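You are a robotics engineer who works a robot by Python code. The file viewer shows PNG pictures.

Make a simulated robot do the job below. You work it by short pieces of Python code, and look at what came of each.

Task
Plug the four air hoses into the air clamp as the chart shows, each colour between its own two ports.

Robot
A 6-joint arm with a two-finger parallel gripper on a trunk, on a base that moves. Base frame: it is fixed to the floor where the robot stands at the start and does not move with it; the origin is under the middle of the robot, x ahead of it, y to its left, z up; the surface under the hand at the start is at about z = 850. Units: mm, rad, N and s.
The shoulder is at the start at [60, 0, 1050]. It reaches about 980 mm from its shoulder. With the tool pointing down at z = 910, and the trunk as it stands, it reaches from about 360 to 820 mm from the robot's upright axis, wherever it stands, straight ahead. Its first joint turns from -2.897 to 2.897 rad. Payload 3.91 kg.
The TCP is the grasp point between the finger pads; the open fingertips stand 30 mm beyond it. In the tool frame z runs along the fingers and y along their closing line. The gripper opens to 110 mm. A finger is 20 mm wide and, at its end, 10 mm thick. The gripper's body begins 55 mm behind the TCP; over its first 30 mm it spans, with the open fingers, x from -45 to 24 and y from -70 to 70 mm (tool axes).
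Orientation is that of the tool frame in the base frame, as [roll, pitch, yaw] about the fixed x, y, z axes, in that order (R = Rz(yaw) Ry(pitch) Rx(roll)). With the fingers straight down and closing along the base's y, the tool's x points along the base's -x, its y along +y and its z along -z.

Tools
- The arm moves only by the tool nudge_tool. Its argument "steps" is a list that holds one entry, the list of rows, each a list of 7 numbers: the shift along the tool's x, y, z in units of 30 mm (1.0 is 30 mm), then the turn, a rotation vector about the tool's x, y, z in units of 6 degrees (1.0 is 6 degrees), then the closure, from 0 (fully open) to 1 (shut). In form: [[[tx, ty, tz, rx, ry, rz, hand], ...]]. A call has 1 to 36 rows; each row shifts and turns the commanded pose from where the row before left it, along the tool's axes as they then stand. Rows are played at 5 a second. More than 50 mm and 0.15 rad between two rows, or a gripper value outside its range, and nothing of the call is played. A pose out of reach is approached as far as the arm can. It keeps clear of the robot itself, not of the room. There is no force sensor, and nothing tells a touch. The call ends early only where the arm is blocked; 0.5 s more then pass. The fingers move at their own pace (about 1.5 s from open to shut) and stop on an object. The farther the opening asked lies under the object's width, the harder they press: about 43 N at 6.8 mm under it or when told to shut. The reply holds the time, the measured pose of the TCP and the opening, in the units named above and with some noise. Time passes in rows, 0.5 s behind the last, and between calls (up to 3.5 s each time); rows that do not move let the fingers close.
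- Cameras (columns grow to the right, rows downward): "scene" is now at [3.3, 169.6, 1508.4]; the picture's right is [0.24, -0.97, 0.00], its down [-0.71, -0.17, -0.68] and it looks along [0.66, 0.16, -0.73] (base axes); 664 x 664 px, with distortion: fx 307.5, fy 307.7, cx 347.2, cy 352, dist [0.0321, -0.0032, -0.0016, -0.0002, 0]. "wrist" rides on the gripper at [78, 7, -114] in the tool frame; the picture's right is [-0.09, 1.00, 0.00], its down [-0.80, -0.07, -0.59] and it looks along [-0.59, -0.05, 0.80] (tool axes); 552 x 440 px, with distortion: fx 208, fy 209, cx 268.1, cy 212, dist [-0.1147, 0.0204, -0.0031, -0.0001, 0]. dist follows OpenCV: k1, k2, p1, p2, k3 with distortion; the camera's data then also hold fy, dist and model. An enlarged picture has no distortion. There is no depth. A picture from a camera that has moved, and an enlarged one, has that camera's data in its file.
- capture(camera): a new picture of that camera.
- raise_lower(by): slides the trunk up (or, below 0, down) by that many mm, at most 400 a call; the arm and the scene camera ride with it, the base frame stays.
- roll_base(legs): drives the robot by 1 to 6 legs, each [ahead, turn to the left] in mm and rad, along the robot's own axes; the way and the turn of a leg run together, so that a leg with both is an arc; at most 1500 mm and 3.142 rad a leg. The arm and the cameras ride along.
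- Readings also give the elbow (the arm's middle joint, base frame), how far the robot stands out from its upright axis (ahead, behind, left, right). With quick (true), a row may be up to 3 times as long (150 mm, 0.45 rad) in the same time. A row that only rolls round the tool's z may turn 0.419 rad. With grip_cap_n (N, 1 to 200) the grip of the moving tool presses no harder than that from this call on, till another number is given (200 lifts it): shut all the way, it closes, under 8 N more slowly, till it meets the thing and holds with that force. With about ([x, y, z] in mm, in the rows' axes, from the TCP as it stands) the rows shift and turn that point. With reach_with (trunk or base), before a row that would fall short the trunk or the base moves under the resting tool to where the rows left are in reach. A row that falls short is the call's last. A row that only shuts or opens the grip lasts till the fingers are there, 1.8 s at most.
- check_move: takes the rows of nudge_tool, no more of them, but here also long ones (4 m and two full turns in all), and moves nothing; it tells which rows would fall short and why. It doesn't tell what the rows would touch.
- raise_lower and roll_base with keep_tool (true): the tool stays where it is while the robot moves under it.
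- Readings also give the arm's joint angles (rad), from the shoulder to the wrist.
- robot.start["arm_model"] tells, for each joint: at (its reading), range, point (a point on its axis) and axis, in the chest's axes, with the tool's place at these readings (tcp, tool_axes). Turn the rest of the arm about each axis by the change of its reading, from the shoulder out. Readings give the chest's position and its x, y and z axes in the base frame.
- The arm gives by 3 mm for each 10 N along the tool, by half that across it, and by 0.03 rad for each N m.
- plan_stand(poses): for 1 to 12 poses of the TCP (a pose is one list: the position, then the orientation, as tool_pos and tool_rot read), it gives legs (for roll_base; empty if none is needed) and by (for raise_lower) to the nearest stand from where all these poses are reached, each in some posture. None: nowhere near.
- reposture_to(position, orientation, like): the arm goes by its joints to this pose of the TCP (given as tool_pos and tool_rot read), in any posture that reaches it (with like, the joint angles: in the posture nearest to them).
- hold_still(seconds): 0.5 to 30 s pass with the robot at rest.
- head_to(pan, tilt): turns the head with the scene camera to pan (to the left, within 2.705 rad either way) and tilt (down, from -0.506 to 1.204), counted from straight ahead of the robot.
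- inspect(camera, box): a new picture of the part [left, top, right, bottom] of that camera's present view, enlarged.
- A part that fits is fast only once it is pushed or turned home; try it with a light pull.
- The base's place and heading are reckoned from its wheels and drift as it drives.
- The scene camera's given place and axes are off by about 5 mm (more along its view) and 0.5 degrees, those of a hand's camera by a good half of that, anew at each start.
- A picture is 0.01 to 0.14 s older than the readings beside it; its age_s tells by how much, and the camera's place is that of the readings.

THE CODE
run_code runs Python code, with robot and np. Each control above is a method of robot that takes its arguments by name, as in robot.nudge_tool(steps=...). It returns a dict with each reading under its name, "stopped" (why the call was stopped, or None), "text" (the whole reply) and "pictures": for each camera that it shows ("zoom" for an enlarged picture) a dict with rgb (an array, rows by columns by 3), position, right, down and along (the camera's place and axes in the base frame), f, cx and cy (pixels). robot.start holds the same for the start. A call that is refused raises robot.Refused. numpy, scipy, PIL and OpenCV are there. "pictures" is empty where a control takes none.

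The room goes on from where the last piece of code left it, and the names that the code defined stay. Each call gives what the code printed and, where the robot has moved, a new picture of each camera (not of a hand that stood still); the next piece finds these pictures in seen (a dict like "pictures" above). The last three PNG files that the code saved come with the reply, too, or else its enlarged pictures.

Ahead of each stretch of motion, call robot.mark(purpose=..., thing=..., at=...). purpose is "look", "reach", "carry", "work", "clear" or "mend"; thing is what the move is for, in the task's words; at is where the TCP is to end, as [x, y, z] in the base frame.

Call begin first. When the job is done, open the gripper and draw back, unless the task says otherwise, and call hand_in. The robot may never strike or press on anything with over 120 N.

Request:
begin()

```text
The code runs in /workdir/runs/start0.
time_s: 0.0
tool_pos: [426.6, 41.6, 1316.2]
tool_rot: [3.141, 0.001, -3.141]
width: 109.9
joint angles: [-0.115, -0.084, 0.0, 1.569, 0.0, 1.656, 0.115]
elbow: [61.2, 0.2, 1451.8]
trunk travel left (down, up): [-475.0, 135.0]
robot x, y, heading: [-0.8, -3.3, -0.002]
stands out: [472.0, 260.0, 263.0, 263.0]
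chest position: [0.5, -0.6, 1049.2]
chest axes: [[1.0, 0.0, 0.0], [0.0, 1.0, 0.0], [0.0, 0.0, 1.0]]
head pan, tilt: [0.241, 0.822]
at 0 s; pictures: scene, wrist
```

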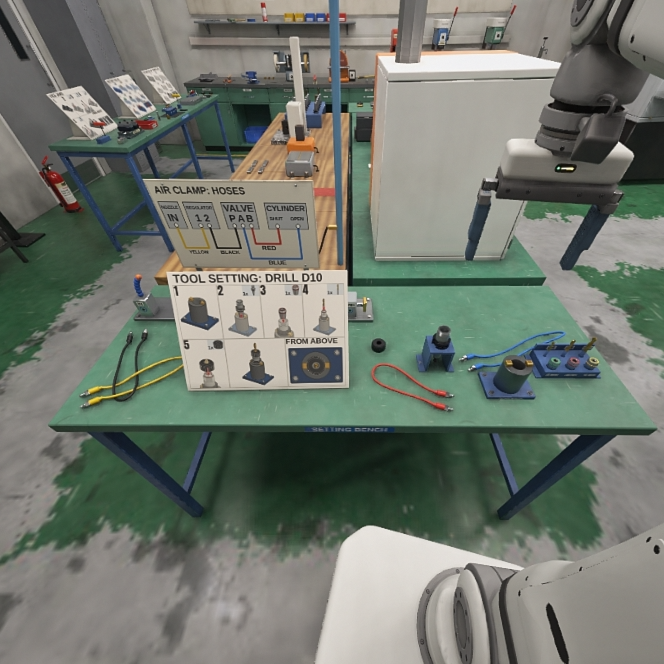

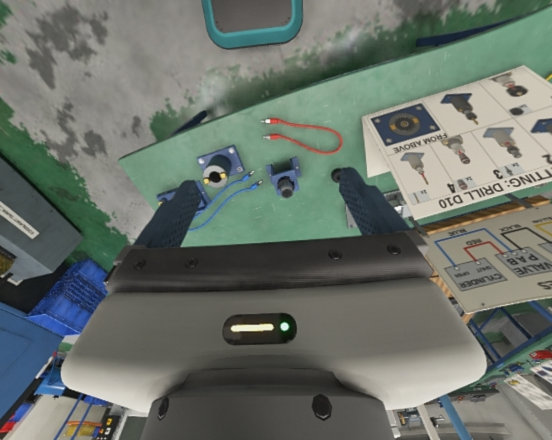

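```python
print(robot.start.keys())
for k,v in robot.start.items():
    if k not in('pictures',): print(k, v)
for k,v in robot.start['pictures'].items(): print(k,{a:b for a,b in v.items() if a!='rgb'})
from PIL import Image
def save(p,name):
    Image.fromarray(np.asarray(p['rgb']).astype(np.uint8)).save(name)
r=robot.inspect(camera='scene',box=[130,160,340,290]); save(r['pictures']['zoom'],'a.png')
print({a:b for a,b in r['pictures']['zoom'].items() if a!='rgb'}, r['pictures']['zoom']['rgb'].shape)
r=robot.inspect(camera='scene',box=[60,250,400,430]); save(r['pictures']['zoom'],'b.png')
r=robot.inspect(camera='scene',box=[340,280,620,430]); save(r['pictures']['zoom'],'c.png')
```

```text
dict_keys(['stopped', 'text', 'time_s', 'tool_pos', 'tool_rot', 'width', 'joint angles', 'elbow', 'trunk travel left (down, up)', 'robot x, y, heading', 'stands out', 'chest position', 'chest axes', 'head pan, tilt', 'pictures', 'arm_model'])
stopped None
text time_s: 0.0
tool_pos: [426.6, 41.6, 1316.2]
tool_rot: [3.141, 0.001, -3.141]
width: 109.9
joint angles: [-0.115, -0.084, 0.0, 1.569, 0.0, 1.656, 0.115]
elbow: [61.2, 0.2, 1451.8]
trunk travel left (down, up): [-475.0, 135.0]
robot x, y, heading: [-0.8, -3.3, -0.002]
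stands out: [472.0, 260.0, 263.0, 263.0]
chest position: [0.5, -0.6, 1049.2]
chest axes: [[1.0, 0.0, 0.0], [0.0, 1.0, 0.0], [0.0, 0.0, 1.0]]
head pan, tilt: [0.241, 0.822]
time_s 0.0
tool_pos [426.6, 41.6, 1316.2]
tool_rot [3.141, 0.001, -3.141]
width 109.9
joint angles [-0.115, -0.084, 0.0, 1.569, 0.0, 1.656, 0.115]
elbow [61.2, 0.2, 1451.8]
trunk travel left (down, up) [-475.0, 135.0]
robot x, y, heading [-0.8, -3.3, -0.002]
stands out [472.0, 260.0, 263.0, 263.0]
chest position [0.5, -0.6, 1049.2]
chest axes [[1.0, 0.0, 0.0], [0.0, 1.0, 0.0], [0.0, 0.0, 1.0]]
head pan, tilt [0.241, 0.822]
arm_model {'at': [-0.11449, -0.0836, 0.0, 1.56853, 0.0, 1.65649, 0.11432], 'range': [[-2.86234, 2.86234], [-1.46608, 2.05949], [0.0, 0.0], [0.03491, 2.56563], [-2.86234, 2.86234], [-2.00713, 2.00713], [-3.00197, 3.00197]], 'point': [[60.0, 0.0, -159.8], [60.0, 0.0, 0.2], [50.0, -1.2, 119.7], [64.2, 0.4, 401.9], [178.1, 13.5, 449.7], [427.2, 42.2, 471.3], [427.2, 42.2, 401.3]], 'axis': [[0.0, 0.0, -1.0], [-0.1142, 0.9935, 0.0], [0.0, 0.0, 0.0], [-0.1142, 0.9935, 0.0], [0.9898, 0.1138, 0.0858], [-0.1142, 0.9935, -0.0001], [0.0001, 0.0, -1.0]], 'slides': [False, False, False, False, False, False, False], 'tcp': [427.2, 42.2, 266.3], 'tool_axes': [[-1.0, 0.0, -0.0001], [0.0, 1.0, 0.0], [0.0001, 0.0, -1.0]]}
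scene {'position': array([   3.3,  169.6, 1508.4]), 'right': array([ 0.2386, -0.9711,  0.    ]), 'down': array([-0.7109, -0.1746, -0.6813]), 'along': array([ 0.6616,  0.1625, -0.732 ]), 'f': 307.5, 'cx': 347.2, 'cy': 352.0, 'fy': 307.7, 'dist': array([ 0.0321, -0.0032, -0.0016, -0.0002,  0.    ]), 'model': 'radial', 'age_s': 0.043}
wrist {'position': array([ 348.5,   49.8, 1428.9]), 'right': array([8.830e-02, 9.961e-01, 8.000e-04]), 'down': array([ 0.8012, -0.0715,  0.5942]), 'along': array([ 0.592 , -0.0518, -0.8043]), 'f': 208.0, 'cx': 268.1, 'cy': 212.0, 'fy': 209.0, 'dist': array([-1.147e-01,  2.040e-02, -3.100e-03, -1.000e-04,  0.000e+00]), 'model': 'radial', 'age_s': 0.034}
{'position': array([   3.3,  169.6, 1508.4]), 'right': array([ 0.2386, -0.9711,  0.    ]), 'down': array([-0.7109, -0.1746, -0.6813]), 'along': array([ 0.6616,  0.1625, -0.732 ]), 'f': 988.8, 'cx': 686.7, 'cy': 733.5, 'age_s': 0.043} (664, 664, 3)
at 0 s; pictures: a.png, b.png, c.png
```

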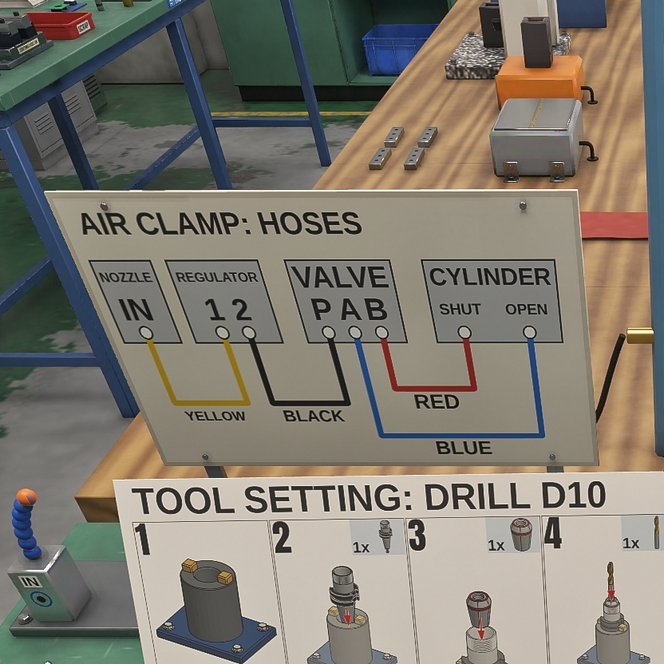

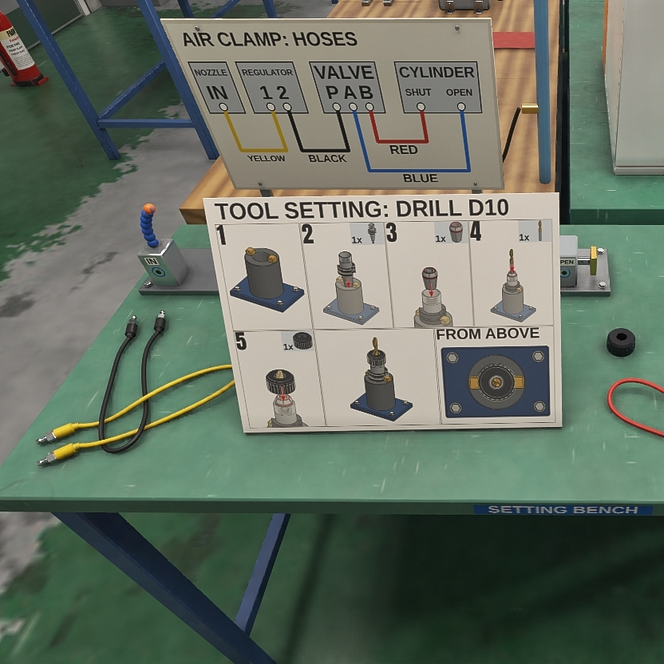

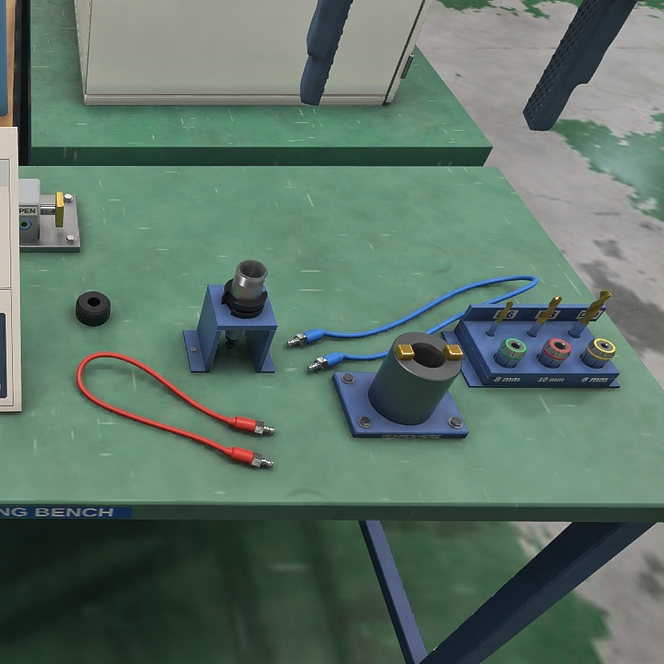

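```python
import cv2
from scipy.spatial.transform import Rotation as Rot
np.set_printoptions(precision=1,suppress=True,linewidth=150)
def ray(p,u,v):
    f=p['f']; fy=p.get('fy',f)
    if 'dist' in p and p['dist'] is not None:
        K=np.array([[f,0,p['cx']],[0,fy,p['cy']],[0,0,1.]])
        xy=cv2.undistortPointsIter(np.array([[[u,v]]],float),K,np.array(p['dist'],float),None,None,(3,100,1e-9))[0,0]
    else: xy=np.array([(u-p['cx'])/f,(v-p['cy'])/fy])
    d=np.array(p['along'])+xy[0]*np.array(p['right'])+xy[1]*np.array(p['down'])
    return np.array(p['position'],float),d/np.linalg.norm(d)
def onz(p,u,v,z=850):
    o,d=ray(p,u,v); return o+d*(z-o[2])/d[2]
def proj(p,X):
    X=np.atleast_2d(np.array(X,float))-np.array(p['position'])
    c=np.stack([X@np.array(p['right']),X@np.array(p['down']),X@np.array(p['along'])],1)
    f=p['f']; fy=p.get('fy',f)
    K=np.array([[f,0,p['cx']],[0,fy,p['cy']],[0,0,1.]])
    d=np.array(p['dist'],float) if 'dist' in p else np.zeros(5)
    return cv2.projectPoints(c,np.zeros(3),np.zeros(3),K,d)[0][:,0]
def tri(obs):
    A=np.zeros((3,3));b=np.zeros(3);R=[]
    for p,u,v in obs:
        o,d=ray(p,u,v);M=np.eye(3)-np.outer(d,d);A+=M;b+=M@o;R.append((o,M))
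    X=np.linalg.solve(A,b)
    return X,[round(float(np.linalg.norm(M@(X-o))),1) for o,M in R]
S0=robot.start['pictures']['scene'];W0=robot.start['pictures']['wrist']
for n,(u,v) in dict(fl=(49,427),fr=(657,430),bl=(158,287),br=(543,286),cardL=(187,391),cardR=(349,388),plateL=(133,320),plateR=(373,321),plateRb=(372,297),red1=(447,395),red2=(447,408),blue1=(466,358),blue2=(474,368),y1=(88,394),y2=(88,405),b1=(130,337),b2=(144,335),nut=(378,347)).items():
    print(n,onz(S0,u,v))
print(tri([(S0,451,395),(W0,263,137)]),tri([(S0,451,409),(W0,263,121)]))
print('card TR',tri([(S0,347,270),(W0,416,220)]))
print('card BR',tri([(S0,349,388),(W0,363,115)]))
r=robot.inspect(camera='wrist',box=[330,50,552,330]); save(r['pictures']['zoom'],'a.png')
r=robot.inspect(camera='scene',box=[70,260,220,410]); save(r['pictures']['zoom'],'b.png')
r=robot.inspect(camera='scene',box=[320,270,400,350]); save(r['pictures']['zoom'],'c.png')
```

```text
fl [199.5 933.1 850. ]
fr [ 528.7 -438.7  850. ]
bl [ 744.2 1048.5  850. ]
br [1079.1 -289.9  850. ]
cardL [364.5 686.4 850. ]
cardR [473.6 280.2 850. ]
plateL [ 569.8 1010.5  850. ]
plateR [750.7 267.5 850. ]
plateRb [874.3 294.1 850. ]
red1 [512.5  29.5 850. ]
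red2 [472.4  28.6 850. ]
blue1 [656.4 -19.8 850. ]
blue2 [623.2 -40.6 850. ]
y1 [298.  921.4 850. ]
y2 [270.4 895.4 850. ]
b1 [501.2 965.8 850. ]
b2 [518.7 931.8 850. ]
nut [639.9 231.8 850. ]
(array([519.1,  19.7, 845.4]), [1.3, 1.3]) (array([474.9,  21.8, 847.7]), [3.7, 3.7])
card TR (array([ 621.7,  324.5, 1114.2]), [6.4, 6.4])
card BR (array([474.3, 284.8, 855.3]), [6.3, 6.3])
at 0 s; pictures: a.png, b.png, c.png
```

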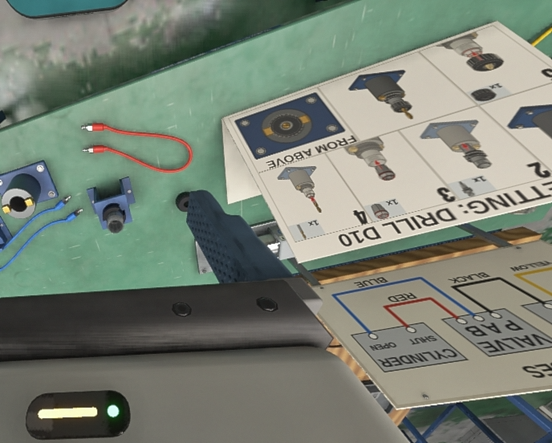

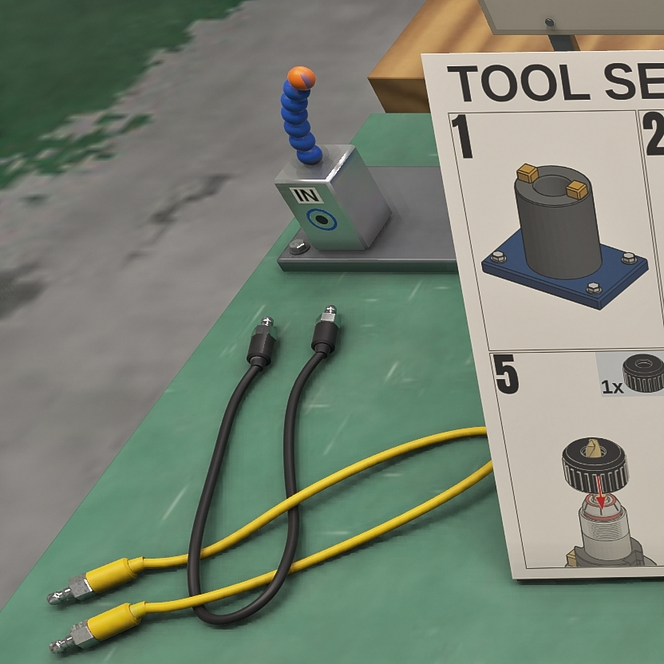

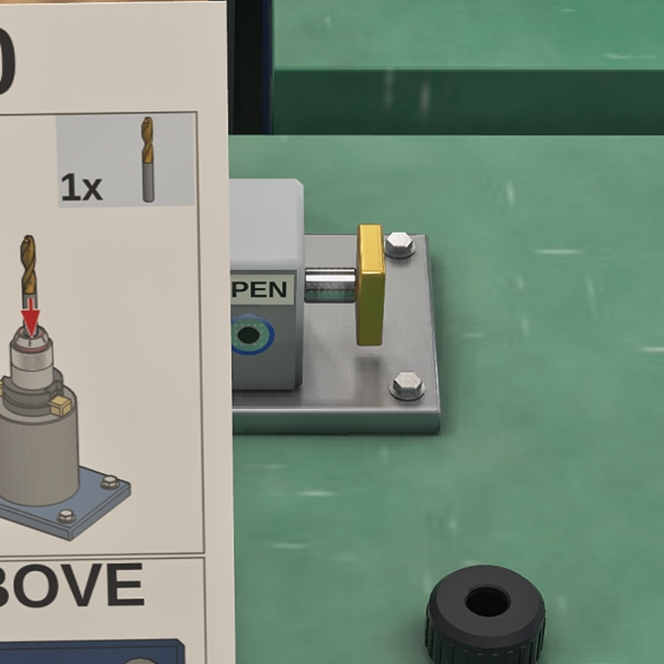

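```python
Z={}
def zoom(cam,box,name):
    r=robot.inspect(camera=cam,box=[int(round(b)) for b in box]); p=r['pictures']['zoom']; Z[name]=p; save(p,name+'.png'); return p
zoom('scene',[415,345,495,425],'z1')
zoom('wrist',[340,100,440,240],'z2')
zoom('wrist',[215,105,315,205],'z3')
for k in Z: print(k,Z[k]['rgb'].shape,Z[k]['f'])
```

```text
z1 (664, 664, 3) 2560.1
z2 (443, 552, 3) 595.3
z3 (443, 552, 3) 894.2
at 0 s; pictures: z1.png, z2.png, z3.png
```

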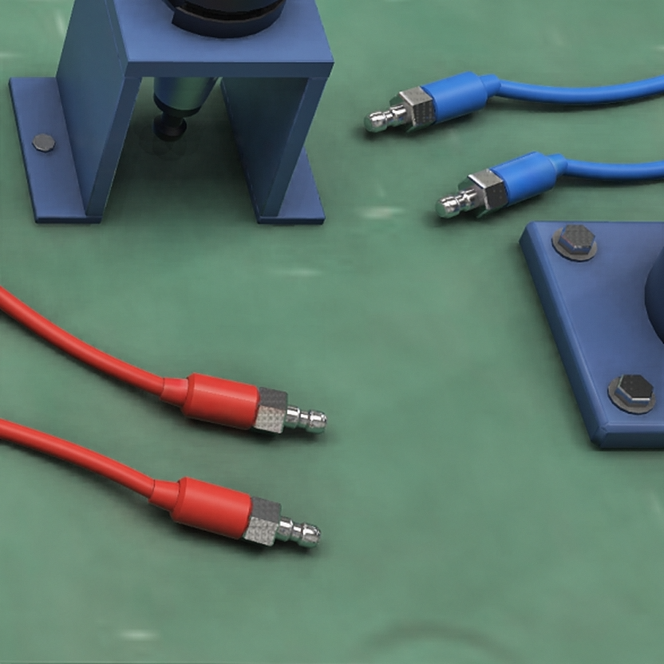

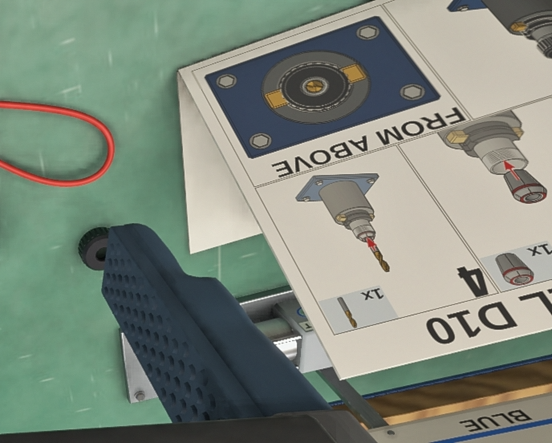

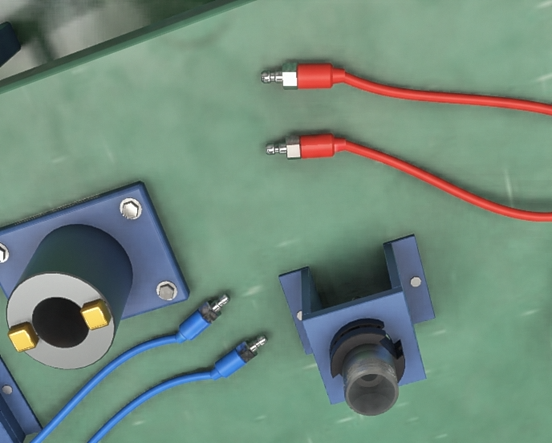

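```python
TH=0.2355
U=np.array([np.cos(TH),np.sin(TH),0]);V=np.array([-np.sin(TH),np.cos(TH),0]);Zv=np.array([0,0,1.])
B=np.stack([U,V,Zv])  # base->bench
def b_(X): return B@np.array(X,float)
def w_(X): return B.T@np.array(X,float)
z1,z2,z3=Z['z1'],Z['z2'],Z['z3']
for n,a,c in [('r1tip',(326,423),(266,151)),('r1 sleeve end',(188,394),(334,145)),('r2tip',(320,537),(261,78)),('r2 sleeve end',(178,499),(332,75)),('b1tip',(365,124),(266,339)),('b2tip',(437,209),(228,295))]:
    X,e=tri([(z1,*a),(z3,*c)]);print(n,X,b_(X),e, 'scene only',onz(z1,*a,858))
print('red1 along',[onz(z1,*q,858) for q in [(326,423),(286,416),(258,409),(188,394),(165,389)]])
print('foot',b_(onz(z2,189,253)),b_(onz(z2,177,68)),b_(onz(z2,262,233)))
print('plate',b_(onz(z2,131,403,860)),b_(onz(z2,122,332,860)))
zc=zoom('scene',[320,230,400,310],'z4')
zd=zoom('scene',[120,260,200,340],'z5')
ze=zoom('scene',[460,310,590,400],'z6')
```

```text
r1tip [519.3  15.1 845.3] [ 508.5 -106.5  845.3] [4.8, 4.8] scene only [507.4  13.7 858. ]
r1 sleeve end [518.   58.3 848.9] [517.3 -64.1 848.9] [5.2, 5.2] scene only [508.4  55.3 858. ]
r2tip [475.2  16.8 846.6] [466.  -94.6 846.6] [4.8, 4.8] scene only [465.3  15.1 858. ]
r2 sleeve end [476.1  59.7 850.8] [476.9 -53.  850.8] [5.0, 5.0] scene only [468.7  56.5 858. ]
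b1tip [656.6   1.1 839.2] [ 638.7 -152.1  839.2] [4.4, 4.4] scene only [636.1   2.  858. ]
b2tip [616.9 -21.2 845.1] [ 594.9 -164.5  845.1] [3.9, 3.9] scene only [603.4 -20.9 858. ]
red1 along [array([507.4,  13.7, 858. ]), array([507.2,  25.7, 858. ]), array([507.8,  34.1, 858. ]), array([508.4,  55.3, 858. ]), array([508.6,  62.3, 858. ])]
foot [728.5 172.6 850. ] [535.1 170.  850. ] [728.8 246.4 850. ]
plate [916.9  90.8 860. ] [802.4  91.4 860. ]
at 0 s; pictures: z4.png, z5.png, z6.png
```

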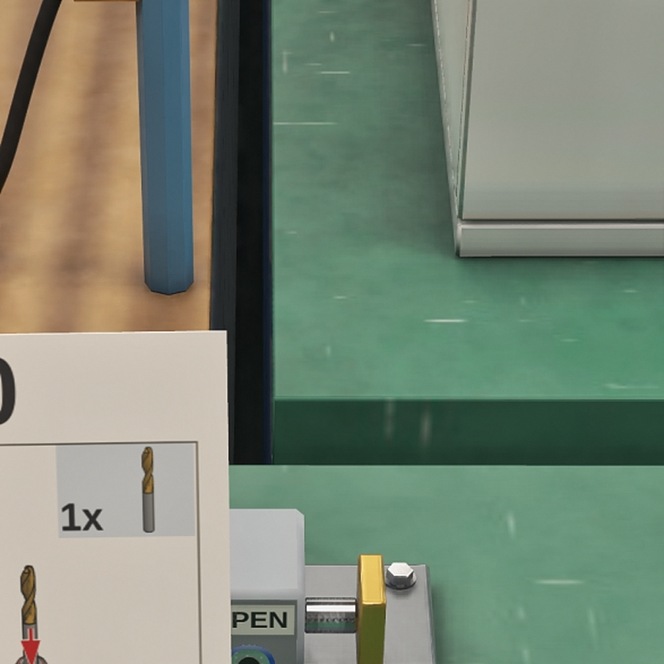

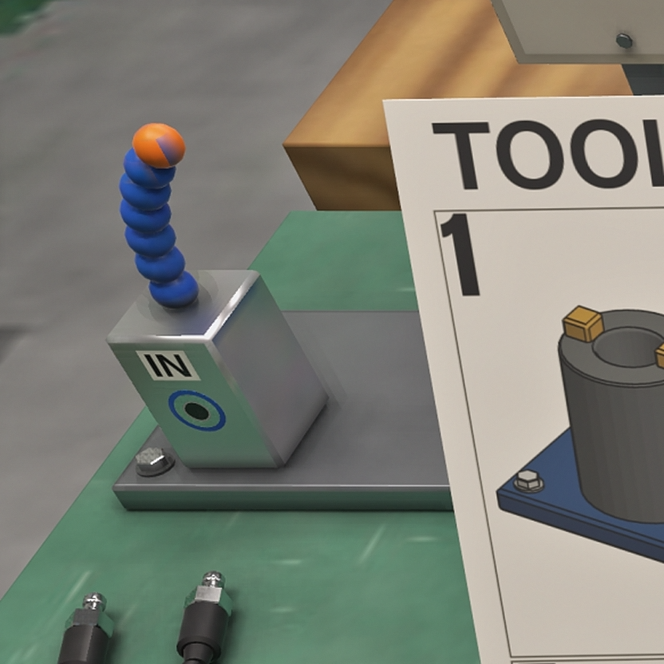

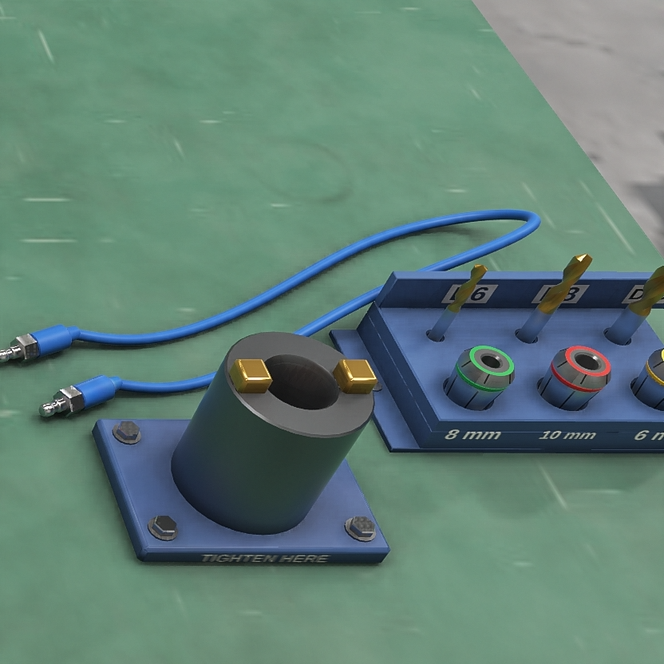

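```python
for z in (0,200,300,400,600,890):
    print(z,onz(W0,250,47,z),onz(W0,204,20,z),onz(W0,302,15,z),'|',onz(S0,365,526,z),onz(S0,340,550,z),onz(S0,530,566,z))
zoom('scene',[430,0,664,290],'z1')
zoom('wrist',[130,0,380,120],'z2')
zoom('scene',[300,400,664,664],'z3')
```

```text
0 [247.7 -42.4   0. ] [  93.4 -274.6    0. ] [123. 253.   0.] | [377.1 181.3   0. ] [265.8 264.8   0. ] [ 401.  -488.3    0. ]
200 [261.8 -29.5 200. ] [ 129.1 -229.2  200. ] [154.6 224.6 200. ] | [327.5 179.7 200. ] [231.  252.2 200. ] [ 348.3 -401.1  200. ]
300 [268.9 -23.1 300. ] [ 146.9 -206.5  300. ] [170.3 210.4 300. ] | [302.7 179.  300. ] [213.6 245.9 300. ] [ 321.9 -357.5  300. ]
400 [275.9 -16.6 400. ] [ 164.8 -183.8  400. ] [186.1 196.1 400. ] | [278.  178.2 400. ] [196.2 239.6 400. ] [ 295.5 -313.8  400. ]
600 [290.   -3.7 600. ] [ 200.5 -138.4  600. ] [217.7 167.7 600. ] | [228.4 176.6 600. ] [161.4 226.9 600. ] [ 242.8 -226.6  600. ]
890 [310.5  15.  890. ] [252.3 -72.5 890. ] [263.5 126.4 890. ] | [156.5 174.4 890. ] [110.9 208.6 890. ] [ 166.3 -100.1  890. ]
at 0 s; pictures: z1.png, z2.png, z3.png
```

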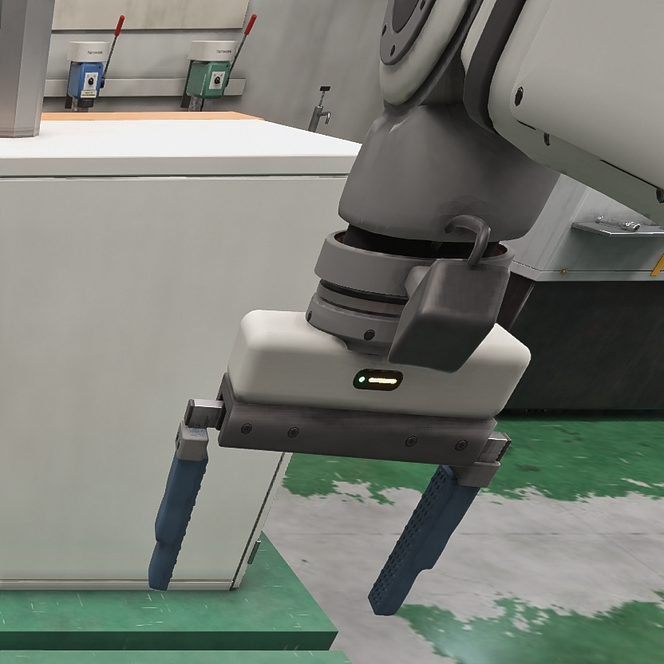

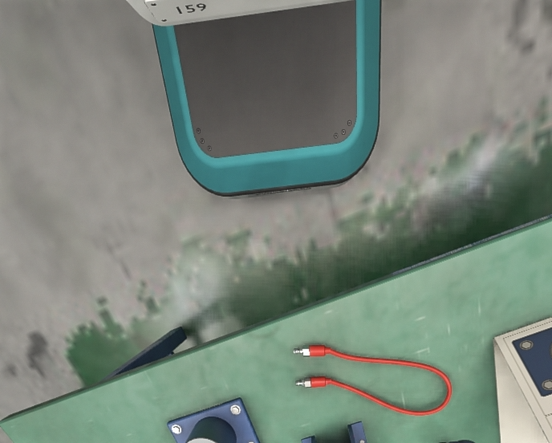

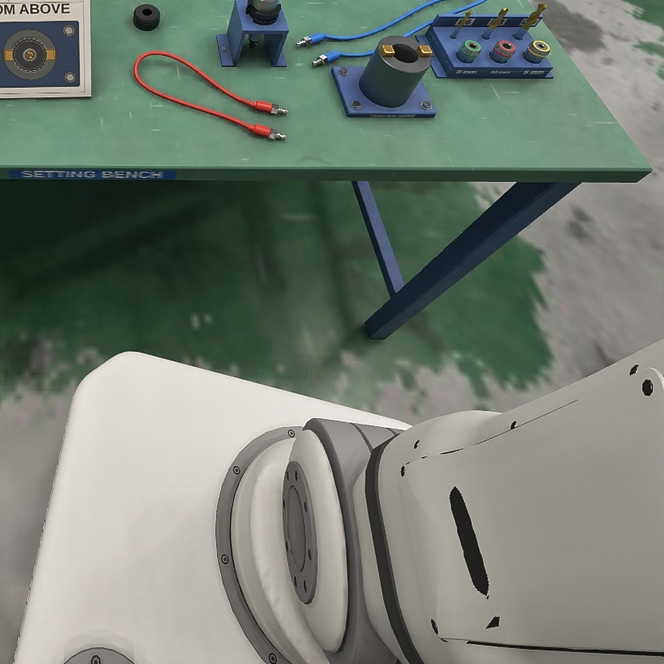

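```python
def Rm(rpy): return Rot.from_euler('xyz',rpy).as_matrix()
P0=np.array(robot.start['tool_pos']);R0=Rm(robot.start['tool_rot'])
def ontool(p,u,v,P,R,axis,val):
    o,d=ray(p,u,v);o=R.T@(o-P);d=R.T@d;return o+d*(val-o[axis])/d[axis]
z1=Z['z1']
for n,(u,v),x in [('white TL',(243,315),20),('white TR',(531,350),20),('white BL',(226,372),20),('white BR',(500,412),20),('gray BL',(219,446),22),('gray BR',(485,462),22),('tipL',(160,590),10),('tipR',(385,615),10),('stepL',(155,535),0),('stepR',(435,568),10),('fingTopL',(178,458),0),('fingTopR',(482,488),10),('ringL',(316,270),0),('wristL',(338,212),0),('wristR',(558,175),0),('j6L',(381,70),0),('camBL',(388,362),90),('camBR',(455,372),90),('camTR',(505,285),100),('camTL',(428,300),105)]:
    print(n,ontool(z1,u,v,P0,R0,0,x))
AM=robot.start['arm_model']
def fk(q,chest,head):
    # returns joint points and tcp in base frame
    pts=[np.array(p,float) for p in AM['point']];axs=[np.array(a,float) for a in AM['axis']]
    R=np.eye(3);t=np.zeros(3);out=[];oa=[]
    for i in range(7):
        p=R@pts[i]+t;a=R@axs[i];out.append(p);oa.append(a)
        if np.linalg.norm(a)>0.5:
            Ri=Rot.from_rotvec(a/np.linalg.norm(a)*(q[i]-AM['at'][i])).as_matrix()
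            R=Ri@R;t=Ri@(t-p)+p
    C=Rot.from_euler('z',head).as_matrix()
    return [C@p+chest for p in out],C@(R@np.array(AM['tcp'])+t)+chest,C@R@np.array(AM['tool_axes']).T,[C@a for a in oa]
o,t,R,_=fk(robot.start['joint angles'],np.array(robot.start['chest position']),0);print(o,t,R)
print(robot.check_move.__doc__, robot.nudge_tool.__doc__)
```

```text
white TL [  20.    59.4 -103.9]
white TR [ 20.  -56.6 -98. ]
white BL [ 20.   58.9 -81.6]
white BR [ 20.  -58.5 -74.1]
gray BL [ 22.   51.7 -50.4]
gray BR [ 22.  -63.3 -53.9]
tipL [10.  55.1 35.1]
tipR [ 10.  -65.1  33.6]
stepL [ 0.  65.4  7.6]
stepR [ 10.  -75.1   3.8]
fingTopL [  0.   65.4 -34.9]
fingTopR [ 10.  -74.2 -38. ]
ringL [   0.    32.2 -117.5]
wristL [   0.    31.9 -137.3]
wristR [   0.  -41. -151.]
j6L [   0.    35.1 -178.9]
camBL [  90.    17.7 -107.9]
camBR [  90.    -5.1 -106.2]
camTR [ 100.    -2.3 -134. ]
camTL [ 105.    19.4 -129.8]
[array([ 60.5,  -0.6, 889.4]), array([  60.5,   -0.6, 1049.4]), array([  50.5,   -1.8, 1168.9]), array([  64.5,   -0.2, 1451.1]), array([ 178.4,   12.9, 1498.9]), array([ 427.5,   41.8, 1520.5]), array([ 427.6,   41.8, 1450.5])] [ 427.6   41.8 1315.5] [[-1.  0.  0.]
 [ 0.  1.  0.]
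 [-0.  0. -1.]]
None None
at 0 s; pictures: none, as the robot has not moved
```

```python
def onplane(p,u,v,n,c):
    o,d=ray(p,u,v);n=np.array(n,float);return o+d*(c-n@o)/(n@d)
zl=zoom('scene',[130,300,240,410],'z1')
zoom('scene',[290,320,380,410],'z2')
print('TL',b_(onplane(Z['z5'],384,100,V,582)))
print('IN port', [b_(onplane(Z['z5'],197,411,U,uu)) for uu in (800,810,820)], 'block bottom',b_(onz(Z['z5'],283,467,862)),b_(onz(Z['z5'],188,465,862)),'plate',b_(onz(Z['z5'],126,510,850)),b_(onz(Z['z5'],450,511,850)))
print('chart', [b_(onplane(S0,u,v,U,930)) for u,v in [(143,180),(313,181),(319,267),(181,268)]])
from scipy.optimize import least_squares
def Rtool(yaw,pitch=0):
    # yaw: base-frame heading of the plug tip (-x tool); pitch>0: fingers lean toward the tip direction
    d=np.array([np.cos(yaw),np.sin(yaw),0]);y=np.array([-np.sin(yaw),np.cos(yaw),0])
    z=-Zv*np.cos(pitch)+d*np.sin(pitch);x=np.cross(y,z);return np.stack([x,y,z],1)
RNG=np.array(AM['range']);IDX=[0,1,3,4,5,6]
def ik(P,R,chest,head,q0=None):
    q0=np.array(AM['at'] if q0 is None else q0,float)
    def res(x):
        q=q0.copy();q[IDX]=x;_,t,Rr,_=fk(q,chest,head)
        return np.r_[t-P,300*Rot.from_matrix(Rr@R.T).as_rotvec()]
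    s=least_squares(res,np.clip(q0[IDX],RNG[IDX,0]+1e-3,RNG[IDX,1]-1e-3),bounds=(RNG[IDX,0],RNG[IDX,1]));q=q0.copy();q[IDX]=s.x
    return q,np.linalg.norm(s.fun)
CARD=dict(u0=522,z0=850,u1=675,z1=1110,v0=165,v1=585)
def dcard(Xb):
    Xb=np.atleast_2d(Xb);a=np.array([CARD['u0'],CARD['z0']]);e=np.array([CARD['u1'],CARD['z1']])-a
    t=np.clip(((Xb[:,[0,2]]-a)@e)/(e@e),0,1);q=a+t[:,None]*e
    dv=Xb[:,1]-np.clip(Xb[:,1],CARD['v0'],CARD['v1'])
    return np.sqrt(((Xb[:,[0,2]]-q)**2).sum(1)+dv**2)
def armclear(q,chest,head):
    o,t,R,_=fk(q,chest,head)
    seg=lambda a,b:np.linspace(a,b,20)@B.T
    fore=min(dcard(seg(o[3],o[4])).min(),dcard(seg(o[4],o[5])).min())
    cam=dcard(np.array([t+R@np.array([x,y,z]) for x in(70,108) for y in(-8,22) for z in(-104,-125,-150)])@B.T).min()
    return round(fore),round(cam)
for st in [(150,30,1185),(200,130,1185),(200,130,1100),(200,200,1185)]:
    ch=w_(st);print(st)
    for n,P,yaw in [('red',(510,-75,881),-np.pi/2),('blue',(640,-180,881),2.2),('blueHi',(760,-190,1400),1),('shut',(775,240,918),TH),('valve',(775,450,918),TH),('valve',(775,500,918),TH)]:
        q,e=ik(w_(P),Rtool(yaw),ch,TH);print('  ',n,np.round(q,2).tolist(),round(e,1),armclear(q,ch,TH))
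```

```text
TL [ 661.6  582.  1110.2]
IN port [array([800. , 804.1, 885.3]), array([810. , 812.6, 877.1]), array([820. , 821. , 868.9])] block bottom [795. 780. 862.] [796. 817. 862.] plate [783.5 840.9 850. ] [783.6 716.3 850. ]
chart [array([ 930. ,  703.4, 1211.2]), array([ 930. ,  259. , 1214.9]), array([930. , 260.8, 960.7]), array([930. , 710. , 952.4])]
(150, 30, 1185)
   red [0.34, 0.73, 0.0, 2.45, 0.0, -0.04, 1.47] 0.0 (273, 145)
   blue [0.45, 0.84, 0.0, 1.97, -0.0, 0.33, -2.42] 0.0 (342, 408)
   blueHi [0.38, 0.52, 0.0, 0.9, 0.0, 1.72, -1.15] 0.0 (523, 553)
   shut [-0.36, 0.94, 0.0, 1.54, -0.0, 0.66, 0.36] 0.0 (88, 14)
   valve [-0.64, 1.16, 0.0, 1.03, -0.0, 0.94, 0.64] 0.0 (77, 14)
   valve [-0.69, 1.27, 0.0, 0.81, -0.0, 1.07, 0.69] 0.0 (69, 14)
(200, 130, 1185)
   red [0.69, 0.73, 0.0, 2.44, 0.0, -0.03, 1.12] 0.0 (273, 145)
   blue [0.68, 0.85, 0.0, 1.93, -0.0, 0.36, -2.65] 0.0 (336, 408)
   blueHi [0.57, 0.53, 0.0, 0.89, 0.0, 1.72, -1.33] 0.0 (485, 553)
   shut [-0.21, 0.82, 0.0, 1.83, -0.0, 0.49, 0.21] 0.0 (95, 14)
   valve [-0.56, 0.94, 0.0, 1.52, -0.0, 0.67, 0.56] 0.0 (90, 14)
   valve [-0.62, 1.0, 0.0, 1.4, -0.0, 0.74, 0.62] 0.0 (88, 14)
(200, 130, 1100)
   red [0.69, 0.46, 0.0, 2.48, -0.0, 0.2, 1.12] 0.0 (273, 145)
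   blue [0.68, 0.67, 0.0, 1.97, -0.0, 0.51, -2.65] 0.0 (328, 408)
   blueHi [0.57, 0.64, 0.0, 0.47, 0.0, 2.01, -1.33] 11.8 (390, 544)
   shut [-0.21, 0.65, 0.0, 1.84, -0.0, 0.65, 0.21] 0.0 (88, 14)
   valve [-0.56, 0.8, 0.0, 1.54, -0.0, 0.81, 0.56] 0.0 (84, 14)
   valve [-0.62, 0.86, 0.0, 1.41, -0.0, 0.87, 0.62] 0.0 (81, 14)
(200, 200, 1185)
   red [0.83, 0.75, 0.0, 2.3, -0.0, 0.09, 0.97] 0.0 (273, 145)
   blue [0.79, 0.91, 0.0, 1.77, -0.0, 0.46, -2.75] 0.0 (327, 408)
   blueHi [0.66, 0.71, 0.0, 0.57, 0.0, 1.86, -1.43] 0.0 (424, 553)
   shut [-0.08, 0.8, 0.0, 1.86, -0.0, 0.47, 0.08] 0.0 (95, 14)
   valve [-0.45, 0.89, 0.0, 1.66, -0.0, 0.59, 0.45] 0.0 (92, 14)
   valve [-0.53, 0.93, 0.0, 1.57, -0.0, 0.65, 0.53] 0.0 (91, 14)
at 0 s; pictures: z1.png, z2.png
```

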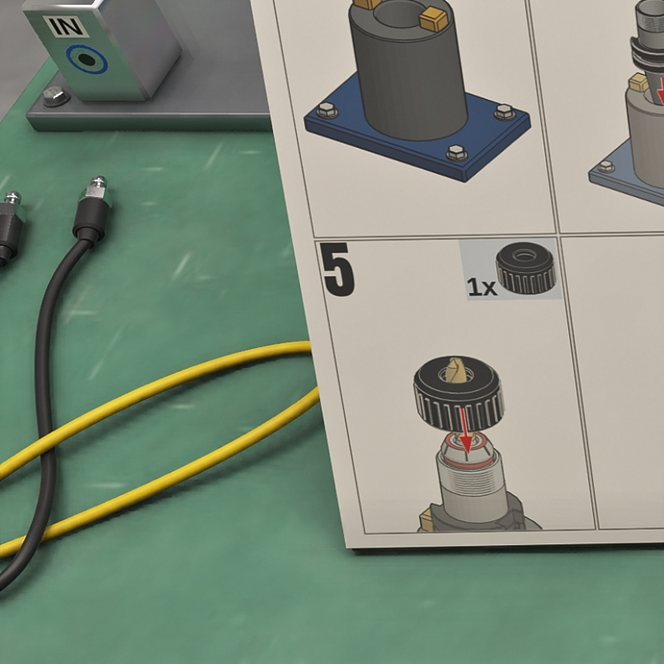

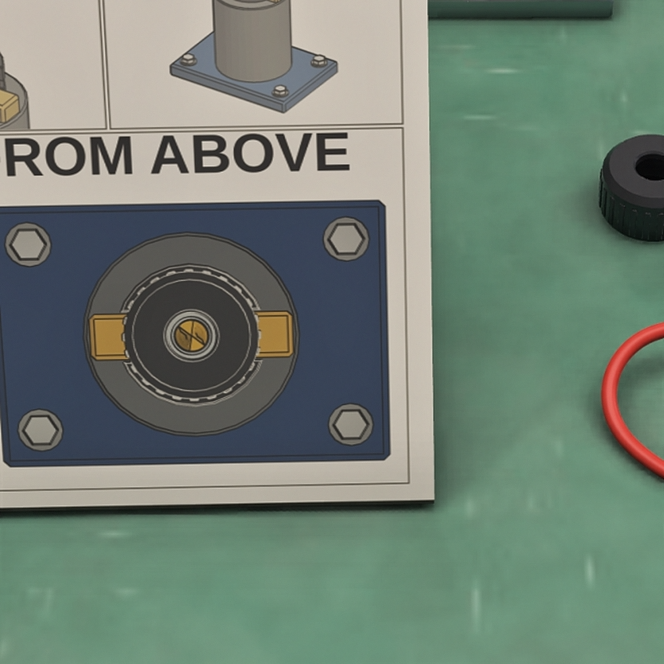

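```python
zoom('scene',[320,270,400,350],'s0_open'); zoom('scene',[70,260,220,410],'s0_left')
LAST=robot.start
def upd(r):
    global LAST
    LAST=r
    print('t',r['time_s'],'stopped',r['stopped'],'tcp(b)',b_(r['tool_pos']),'rpy',np.round(r['tool_rot'],3).tolist(),'w',r['width'],'q',r['joint angles'],'chest(b)',b_(r['chest position']),'base',r['robot x, y, heading'])
    return r
robot.mark(purpose='reach',thing='red hose',at=w_((620,175,1316)).tolist())
upd(robot.raise_lower(by=130,keep_tool=True))
upd(robot.roll_base(legs=[[0,1.14],[80,0],[166,-0.902]]))
upd(robot.head_to(pan=-0.3,tilt=0.95))
print(LAST['text'])
```

```text
t 2.6 stopped None tcp(b) [ 424.8  -58.  1315.3] rpy [3.141, 0.001, -3.141] w 109.9 q [-0.115, -0.087, 0.0, 1.925, 0.0, 1.304, 0.115] chest(b) [   0.2   -0.5 1179.6] base [-0.8, -3.3, -0.002]
t 9.5 stopped None tcp(b) [ 619.   196.4 1315.2] rpy [3.141, 0.0, -2.888] w 109.9 q [-0.115, -0.089, 0.0, 1.927, 0.0, 1.302, 0.115] chest(b) [ 192.   147.4 1179.7] base [156.6, 185.2, 0.248]
t 10.9 stopped None tcp(b) [ 618.5  196.4 1315.3] rpy [3.141, 0.0, -2.89] w 109.9 q [-0.115, -0.089, 0.0, 1.927, 0.0, 1.302, 0.115] chest(b) [ 191.6  147.4 1179.6] base [156.5, 185.2, 0.248]
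time_s: 10.9
tool_pos: [555.6, 335.3, 1315.3]
tool_rot: [3.141, 0.0, -2.89]
width: 109.9
joint angles: [-0.115, -0.089, 0.0, 1.927, 0.0, 1.302, 0.115]
elbow: [212.8, 205.4, 1581.7]
trunk travel left (down, up): [-605.0, 5.0]
robot x, y, heading: [156.5, 185.2, 0.248]
stands out: [472.0, 260.0, 263.0, 263.0]
chest position: [151.9, 188.0, 1179.6]
chest axes: [[0.9683, 0.25, 0.0], [-0.25, 0.9683, 0.0], [0.0, 0.0, 1.0]]
head pan, tilt: [-0.3, 0.949]
at 11 s; pictures: scene, wrist, s0_open.png, s0_left.png
```

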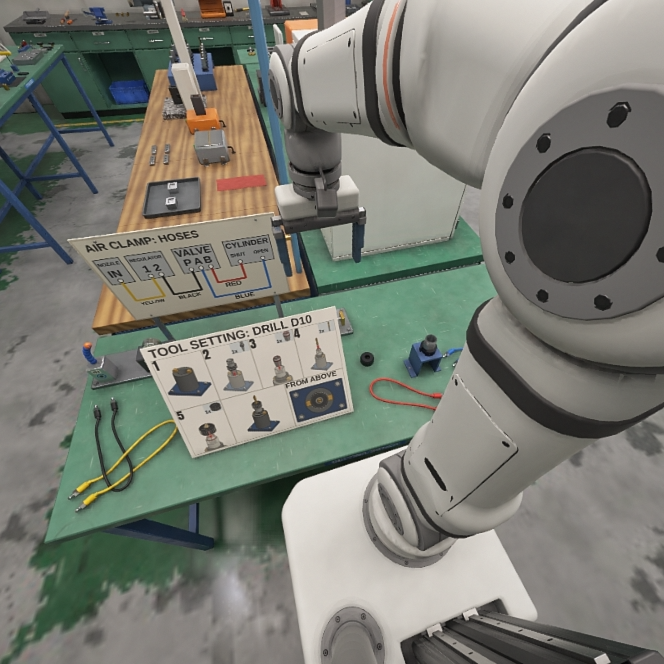

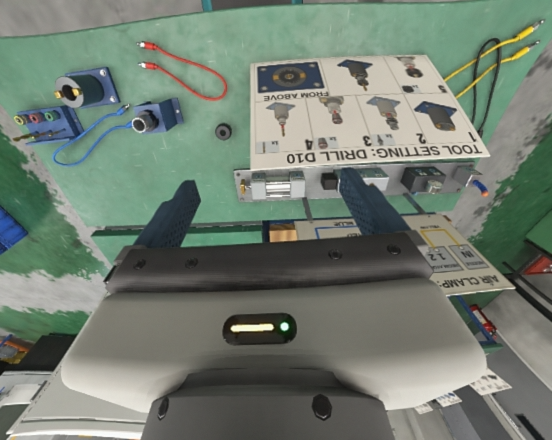

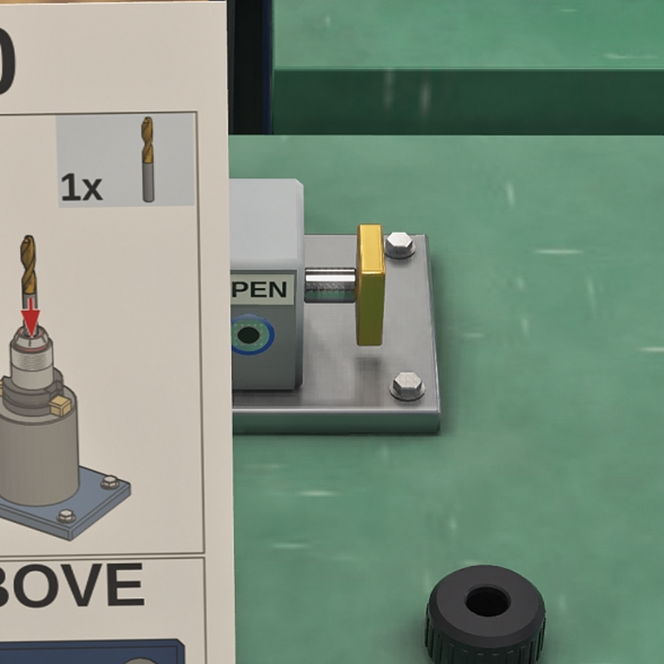

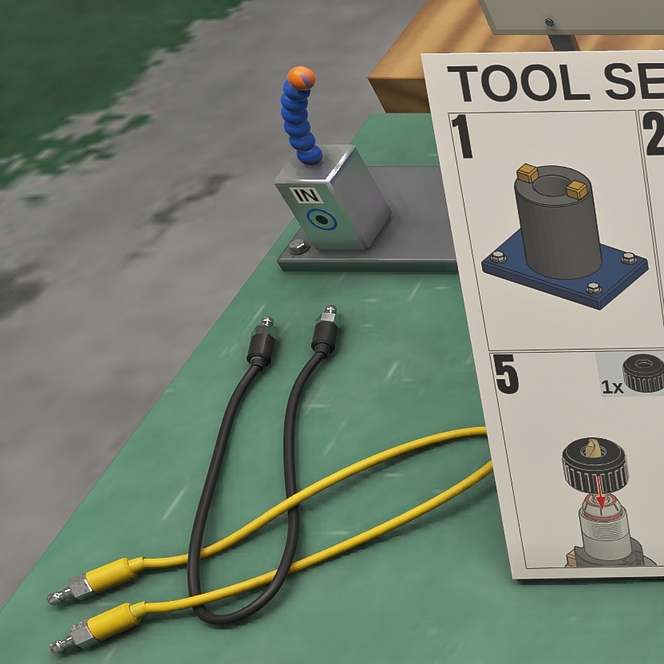

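```python
S1=seen['scene'];W1=seen['wrist'];L1=LAST
zoom('wrist',[225,135,345,225],'w1_cyl')
zoom('wrist',[340,135,500,225],'w1_valve')
zoom('scene',[60,300,230,440],'s1_left')
```

```text
at 11 s; pictures: w1_cyl.png, w1_valve.png, s1_left.png
```

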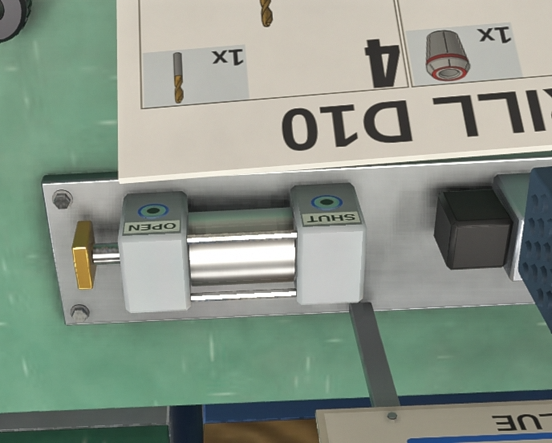

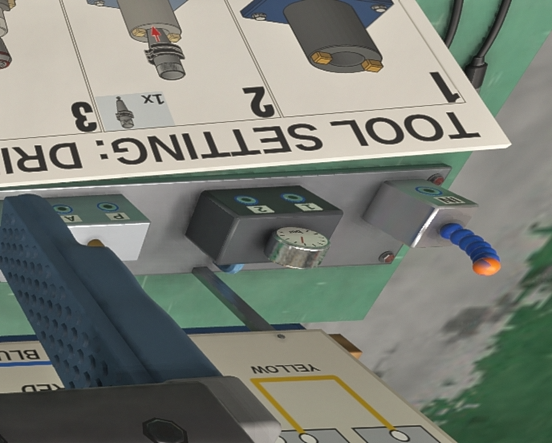

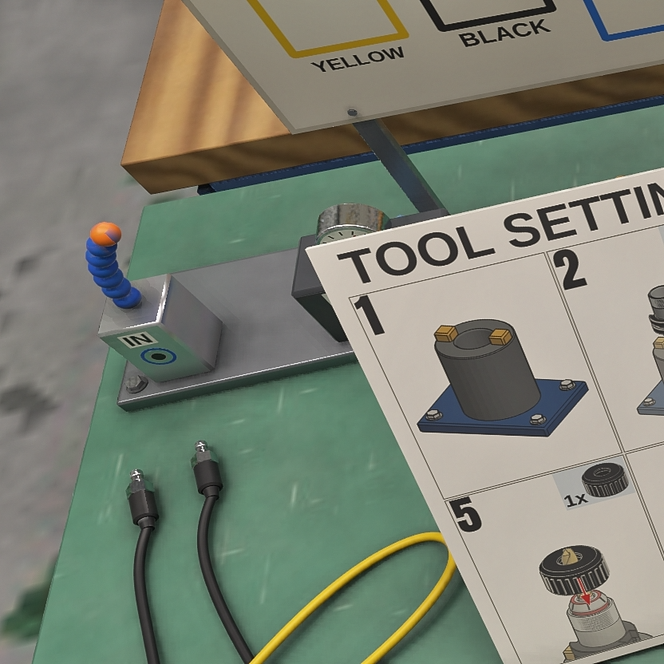

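```python
zoom('wrist',[120,20,250,150],'w1_red')
zoom('wrist',[30,70,190,180],'w1_blue')
zoom('scene',[310,290,470,430],'s1_right')
```

```text
at 11 s; pictures: w1_red.png, w1_blue.png, s1_right.png
```

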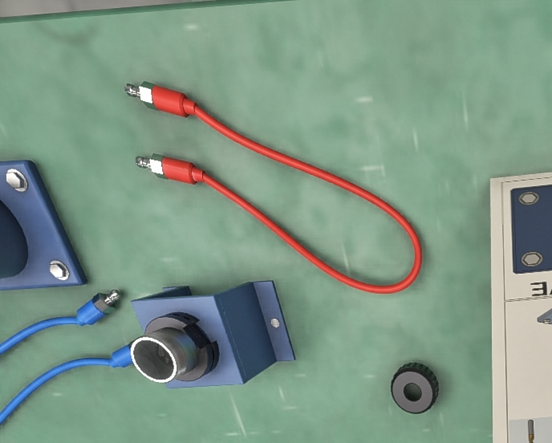

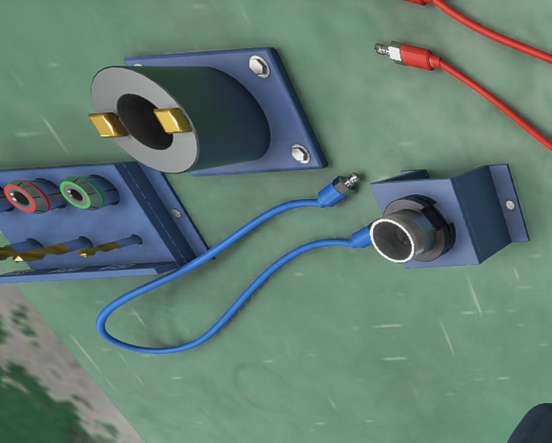

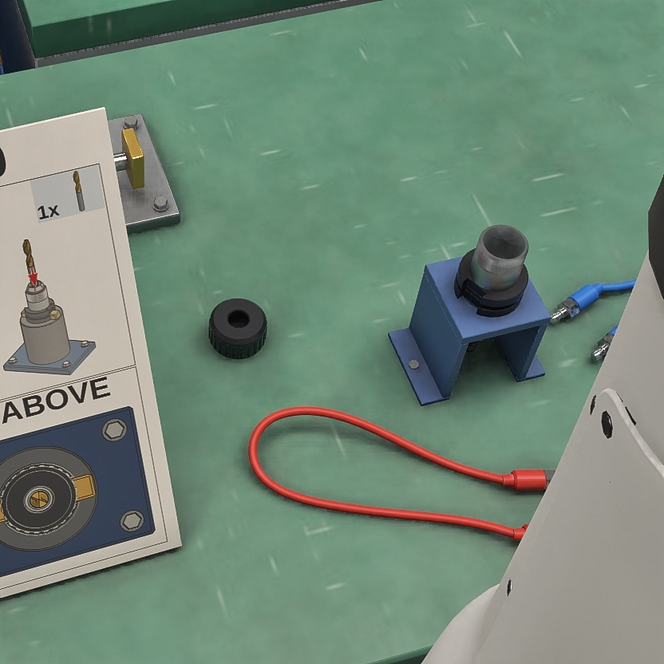

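```python
wc,wv,wr,wb,sl,sr=[Z[k] for k in('w1_cyl','w1_valve','w1_red','w1_blue','s1_left','s1_right')]
def T(*o):
    X,e=tri(o);return b_(X),e
print('IN',T((wv,429,190),(sl,158,356)))
print('nozzle tip',T((wv,486,265),(sl,106,234)))
print('cardTL',T((wv,511,147),(sl,305,246)),'cardTR',T((wc,120,182),(sr,105,108)),'cardBR',T((wr,491,178),(sr,182,546)))
print('boltFR',T((wc,62,199),(sr,161,203)),'boltBR',T((wc,80,313),(sr,130,123)),'nut',T((wr,413,390),(sr,238,317)),'holder top',T((wr,154,358),(sr,503,242)),'stand bolt',T((wr,275,323),(sr,414,364)))
print('red1 sleeve end',T((wr,195,174),(sr,512,480)))
for n,p,u,v in [('OPEN',wc,153,210),('SHUT',wc,326,203),('A',wv,62,208),('P',wv,108,207),('2',wv,246,199),('1',wv,293,197),('IN',wv,429,190)]:
    print(n,b_(onz(p,u,v,888)))
def plen(p,pts,z=853):
    X=np.array([b_(onz(p,u,v,z)) for u,v in pts]);return np.linalg.norm(np.diff(X,axis=0),axis=1).sum(),X
print('red',plen(wr,[(195,110),(235,138),(290,160),(350,186),(395,213),(416,242),(416,272),(398,287),(365,288),(320,264),(270,224),(235,197),(204,178)]))
print('blue',plen(wb,[(319,202),(285,208),(240,235),(185,269),(130,295),(105,312),(101,330),(120,344),(160,351),(200,342),(230,314),(260,280),(300,252),(330,242),(353,243)]))
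print('red plugs',[b_(onz(wr,*q,857)) for q in [(125,88),(186,105),(136,161),(195,174)]])
print('blue plugs',[b_(onz(wb,*q,857)) for q in [(358,177),(322,199)]])
print('plate front',b_(onz(wc,43,180,862)),b_(onz(wv,450,168,862)))
```

```text
IN (array([821.6, 814.5, 877.5]), [7.5, 7.5])
nozzle tip (array([842.5, 785.4, 984.2]), [7.2, 7.2])
cardTL (array([ 678.8,  586.8, 1108.1]), [6.2, 6.2]) cardTR (array([ 700.2,  158.2, 1084.1]), [2.3, 2.3]) cardBR (array([534. , 157.7, 828. ]), [3.0, 3.0])
boltFR (array([835.7,  82.7, 816.5]), [1.9, 1.9]) boltBR (array([944.8,  78.7, 799.8]), [1.4, 1.4]) nut (array([691.7,  65. , 843.7]), [1.7, 1.7]) holder top (array([624.6, -93.2, 961.4]), [0.7, 0.7]) stand bolt (array([628.3, -55.2, 822.2]), [0.2, 0.2])
red1 sleeve end (array([515.2, -78.7, 832. ]), [0.5, 0.5])
OPEN [813.1 155.4 888. ]
SHUT [815.9 266.1 888. ]
A [817.3 453.4 888. ]
P [819.5 499.5 888. ]
2 [820.3 634.9 888. ]
1 [821.4 680.9 888. ]
IN [823.1 812.  888. ]
red (np.float64(384.86720028637444), array([[479.1, -52.2, 853. ],
       [496.9, -28.7, 853. ],
       [512.8,   8.7, 853. ],
       [531.9,  50.7, 853. ],
       [551.8,  82.2, 853. ],
       [572.5,  95.2, 853. ],
       [593.7,  91. , 853. ],
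       [603.7,  73.3, 853. ],
       [602.5,  44.8, 853. ],
       [582.3,  11.3, 853. ],
       [551.9, -21. , 853. ],
       [532.5, -42.6, 853. ],
       [518.9, -62.3, 853. ]]))
blue (np.float64(647.9818217943266), array([[ 609. , -215.1,  853. ],
       [ 611.6, -249. ,  853. ],
       [ 630.9, -304.8,  853. ],
       [ 656.9, -377.6,  853. ],
       [ 677. , -449.8,  853. ],
       [ 691.6, -488. ,  853. ],
       [ 709.2, -506.6,  853. ],
       [ 725.1, -498.3,  853. ],
       [ 735.5, -461.6,  853. ],
       [ 728.9, -412.5,  853. ],
       [ 702.5, -362. ,  853. ],
       [ 672.1, -310.9,  853. ],
       [ 649.5, -256.8,  853. ],
       [ 642.9, -223.3,  853. ],
       [ 645.3, -202. ,  853. ]]))
red plugs [array([464.2, -96. , 857. ]), array([476.4, -55.9, 857. ]), array([ 505.3, -108.2,  857. ]), array([516.2, -66.4, 857. ])]
blue plugs [array([ 591.6, -166.9,  857. ]), array([ 606.3, -208.2,  857. ])]
plate front [799.4  83.  862. ] [813.4 848.8 862. ]
at 11 s; pictures: none, as the robot has not moved
```

```python
POSE={}
def zoomw(box,name):
    p=zoom('wrist',box,name);POSE[name]=(np.array(LAST['tool_pos']),Rm(LAST['tool_rot']),LAST['width']);return p
for k in ('w1_cyl','w1_valve','w1_red','w1_blue'): POSE[k]=(np.array(LAST['tool_pos']),Rm(LAST['tool_rot']),LAST['width'])
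a=zoomw([140,160,230,232],'fL110');b=zoomw([310,150,400,222],'fR110')
P,R,_=POSE['fL110']
print(a['f'],b['f'],R.T@(a['position']-P),R.T@(W1['position']-P),np.round(R.T@np.stack([W1['right'],W1['down'],W1['along']],1),4).tolist())
print(proj(a,[P+R@np.array([x,-55,30]) for x in(-10,10)]),proj(b,[P+R@np.array([x,55,30]) for x in(-10,10)]))
print(np.round(R0.T@(W0['position']-P0),2).tolist(),np.round(R0.T@np.stack([W0['right'],W0['down'],W0['along']],1),4).tolist())
```

```text
1190.8 1177.3 [  78.7    7.4 -113.5] [  78.7    7.4 -113.5] [[-0.086, -0.7992, -0.5948], [0.9963, -0.0689, -0.0513], [0.0001, -0.597, 0.8022]]
[[391.7 242.7]
 [350.5 117.6]] [[153.6 245.7]
 [170.8 113.1]]
[77.98, 8.31, -112.77] [[-0.0889, -0.8018, -0.5912], [0.996, -0.0716, -0.0526], [-0.0001, -0.5934, 0.8049]]
at 11 s; pictures: fL110.png, fR110.png
```

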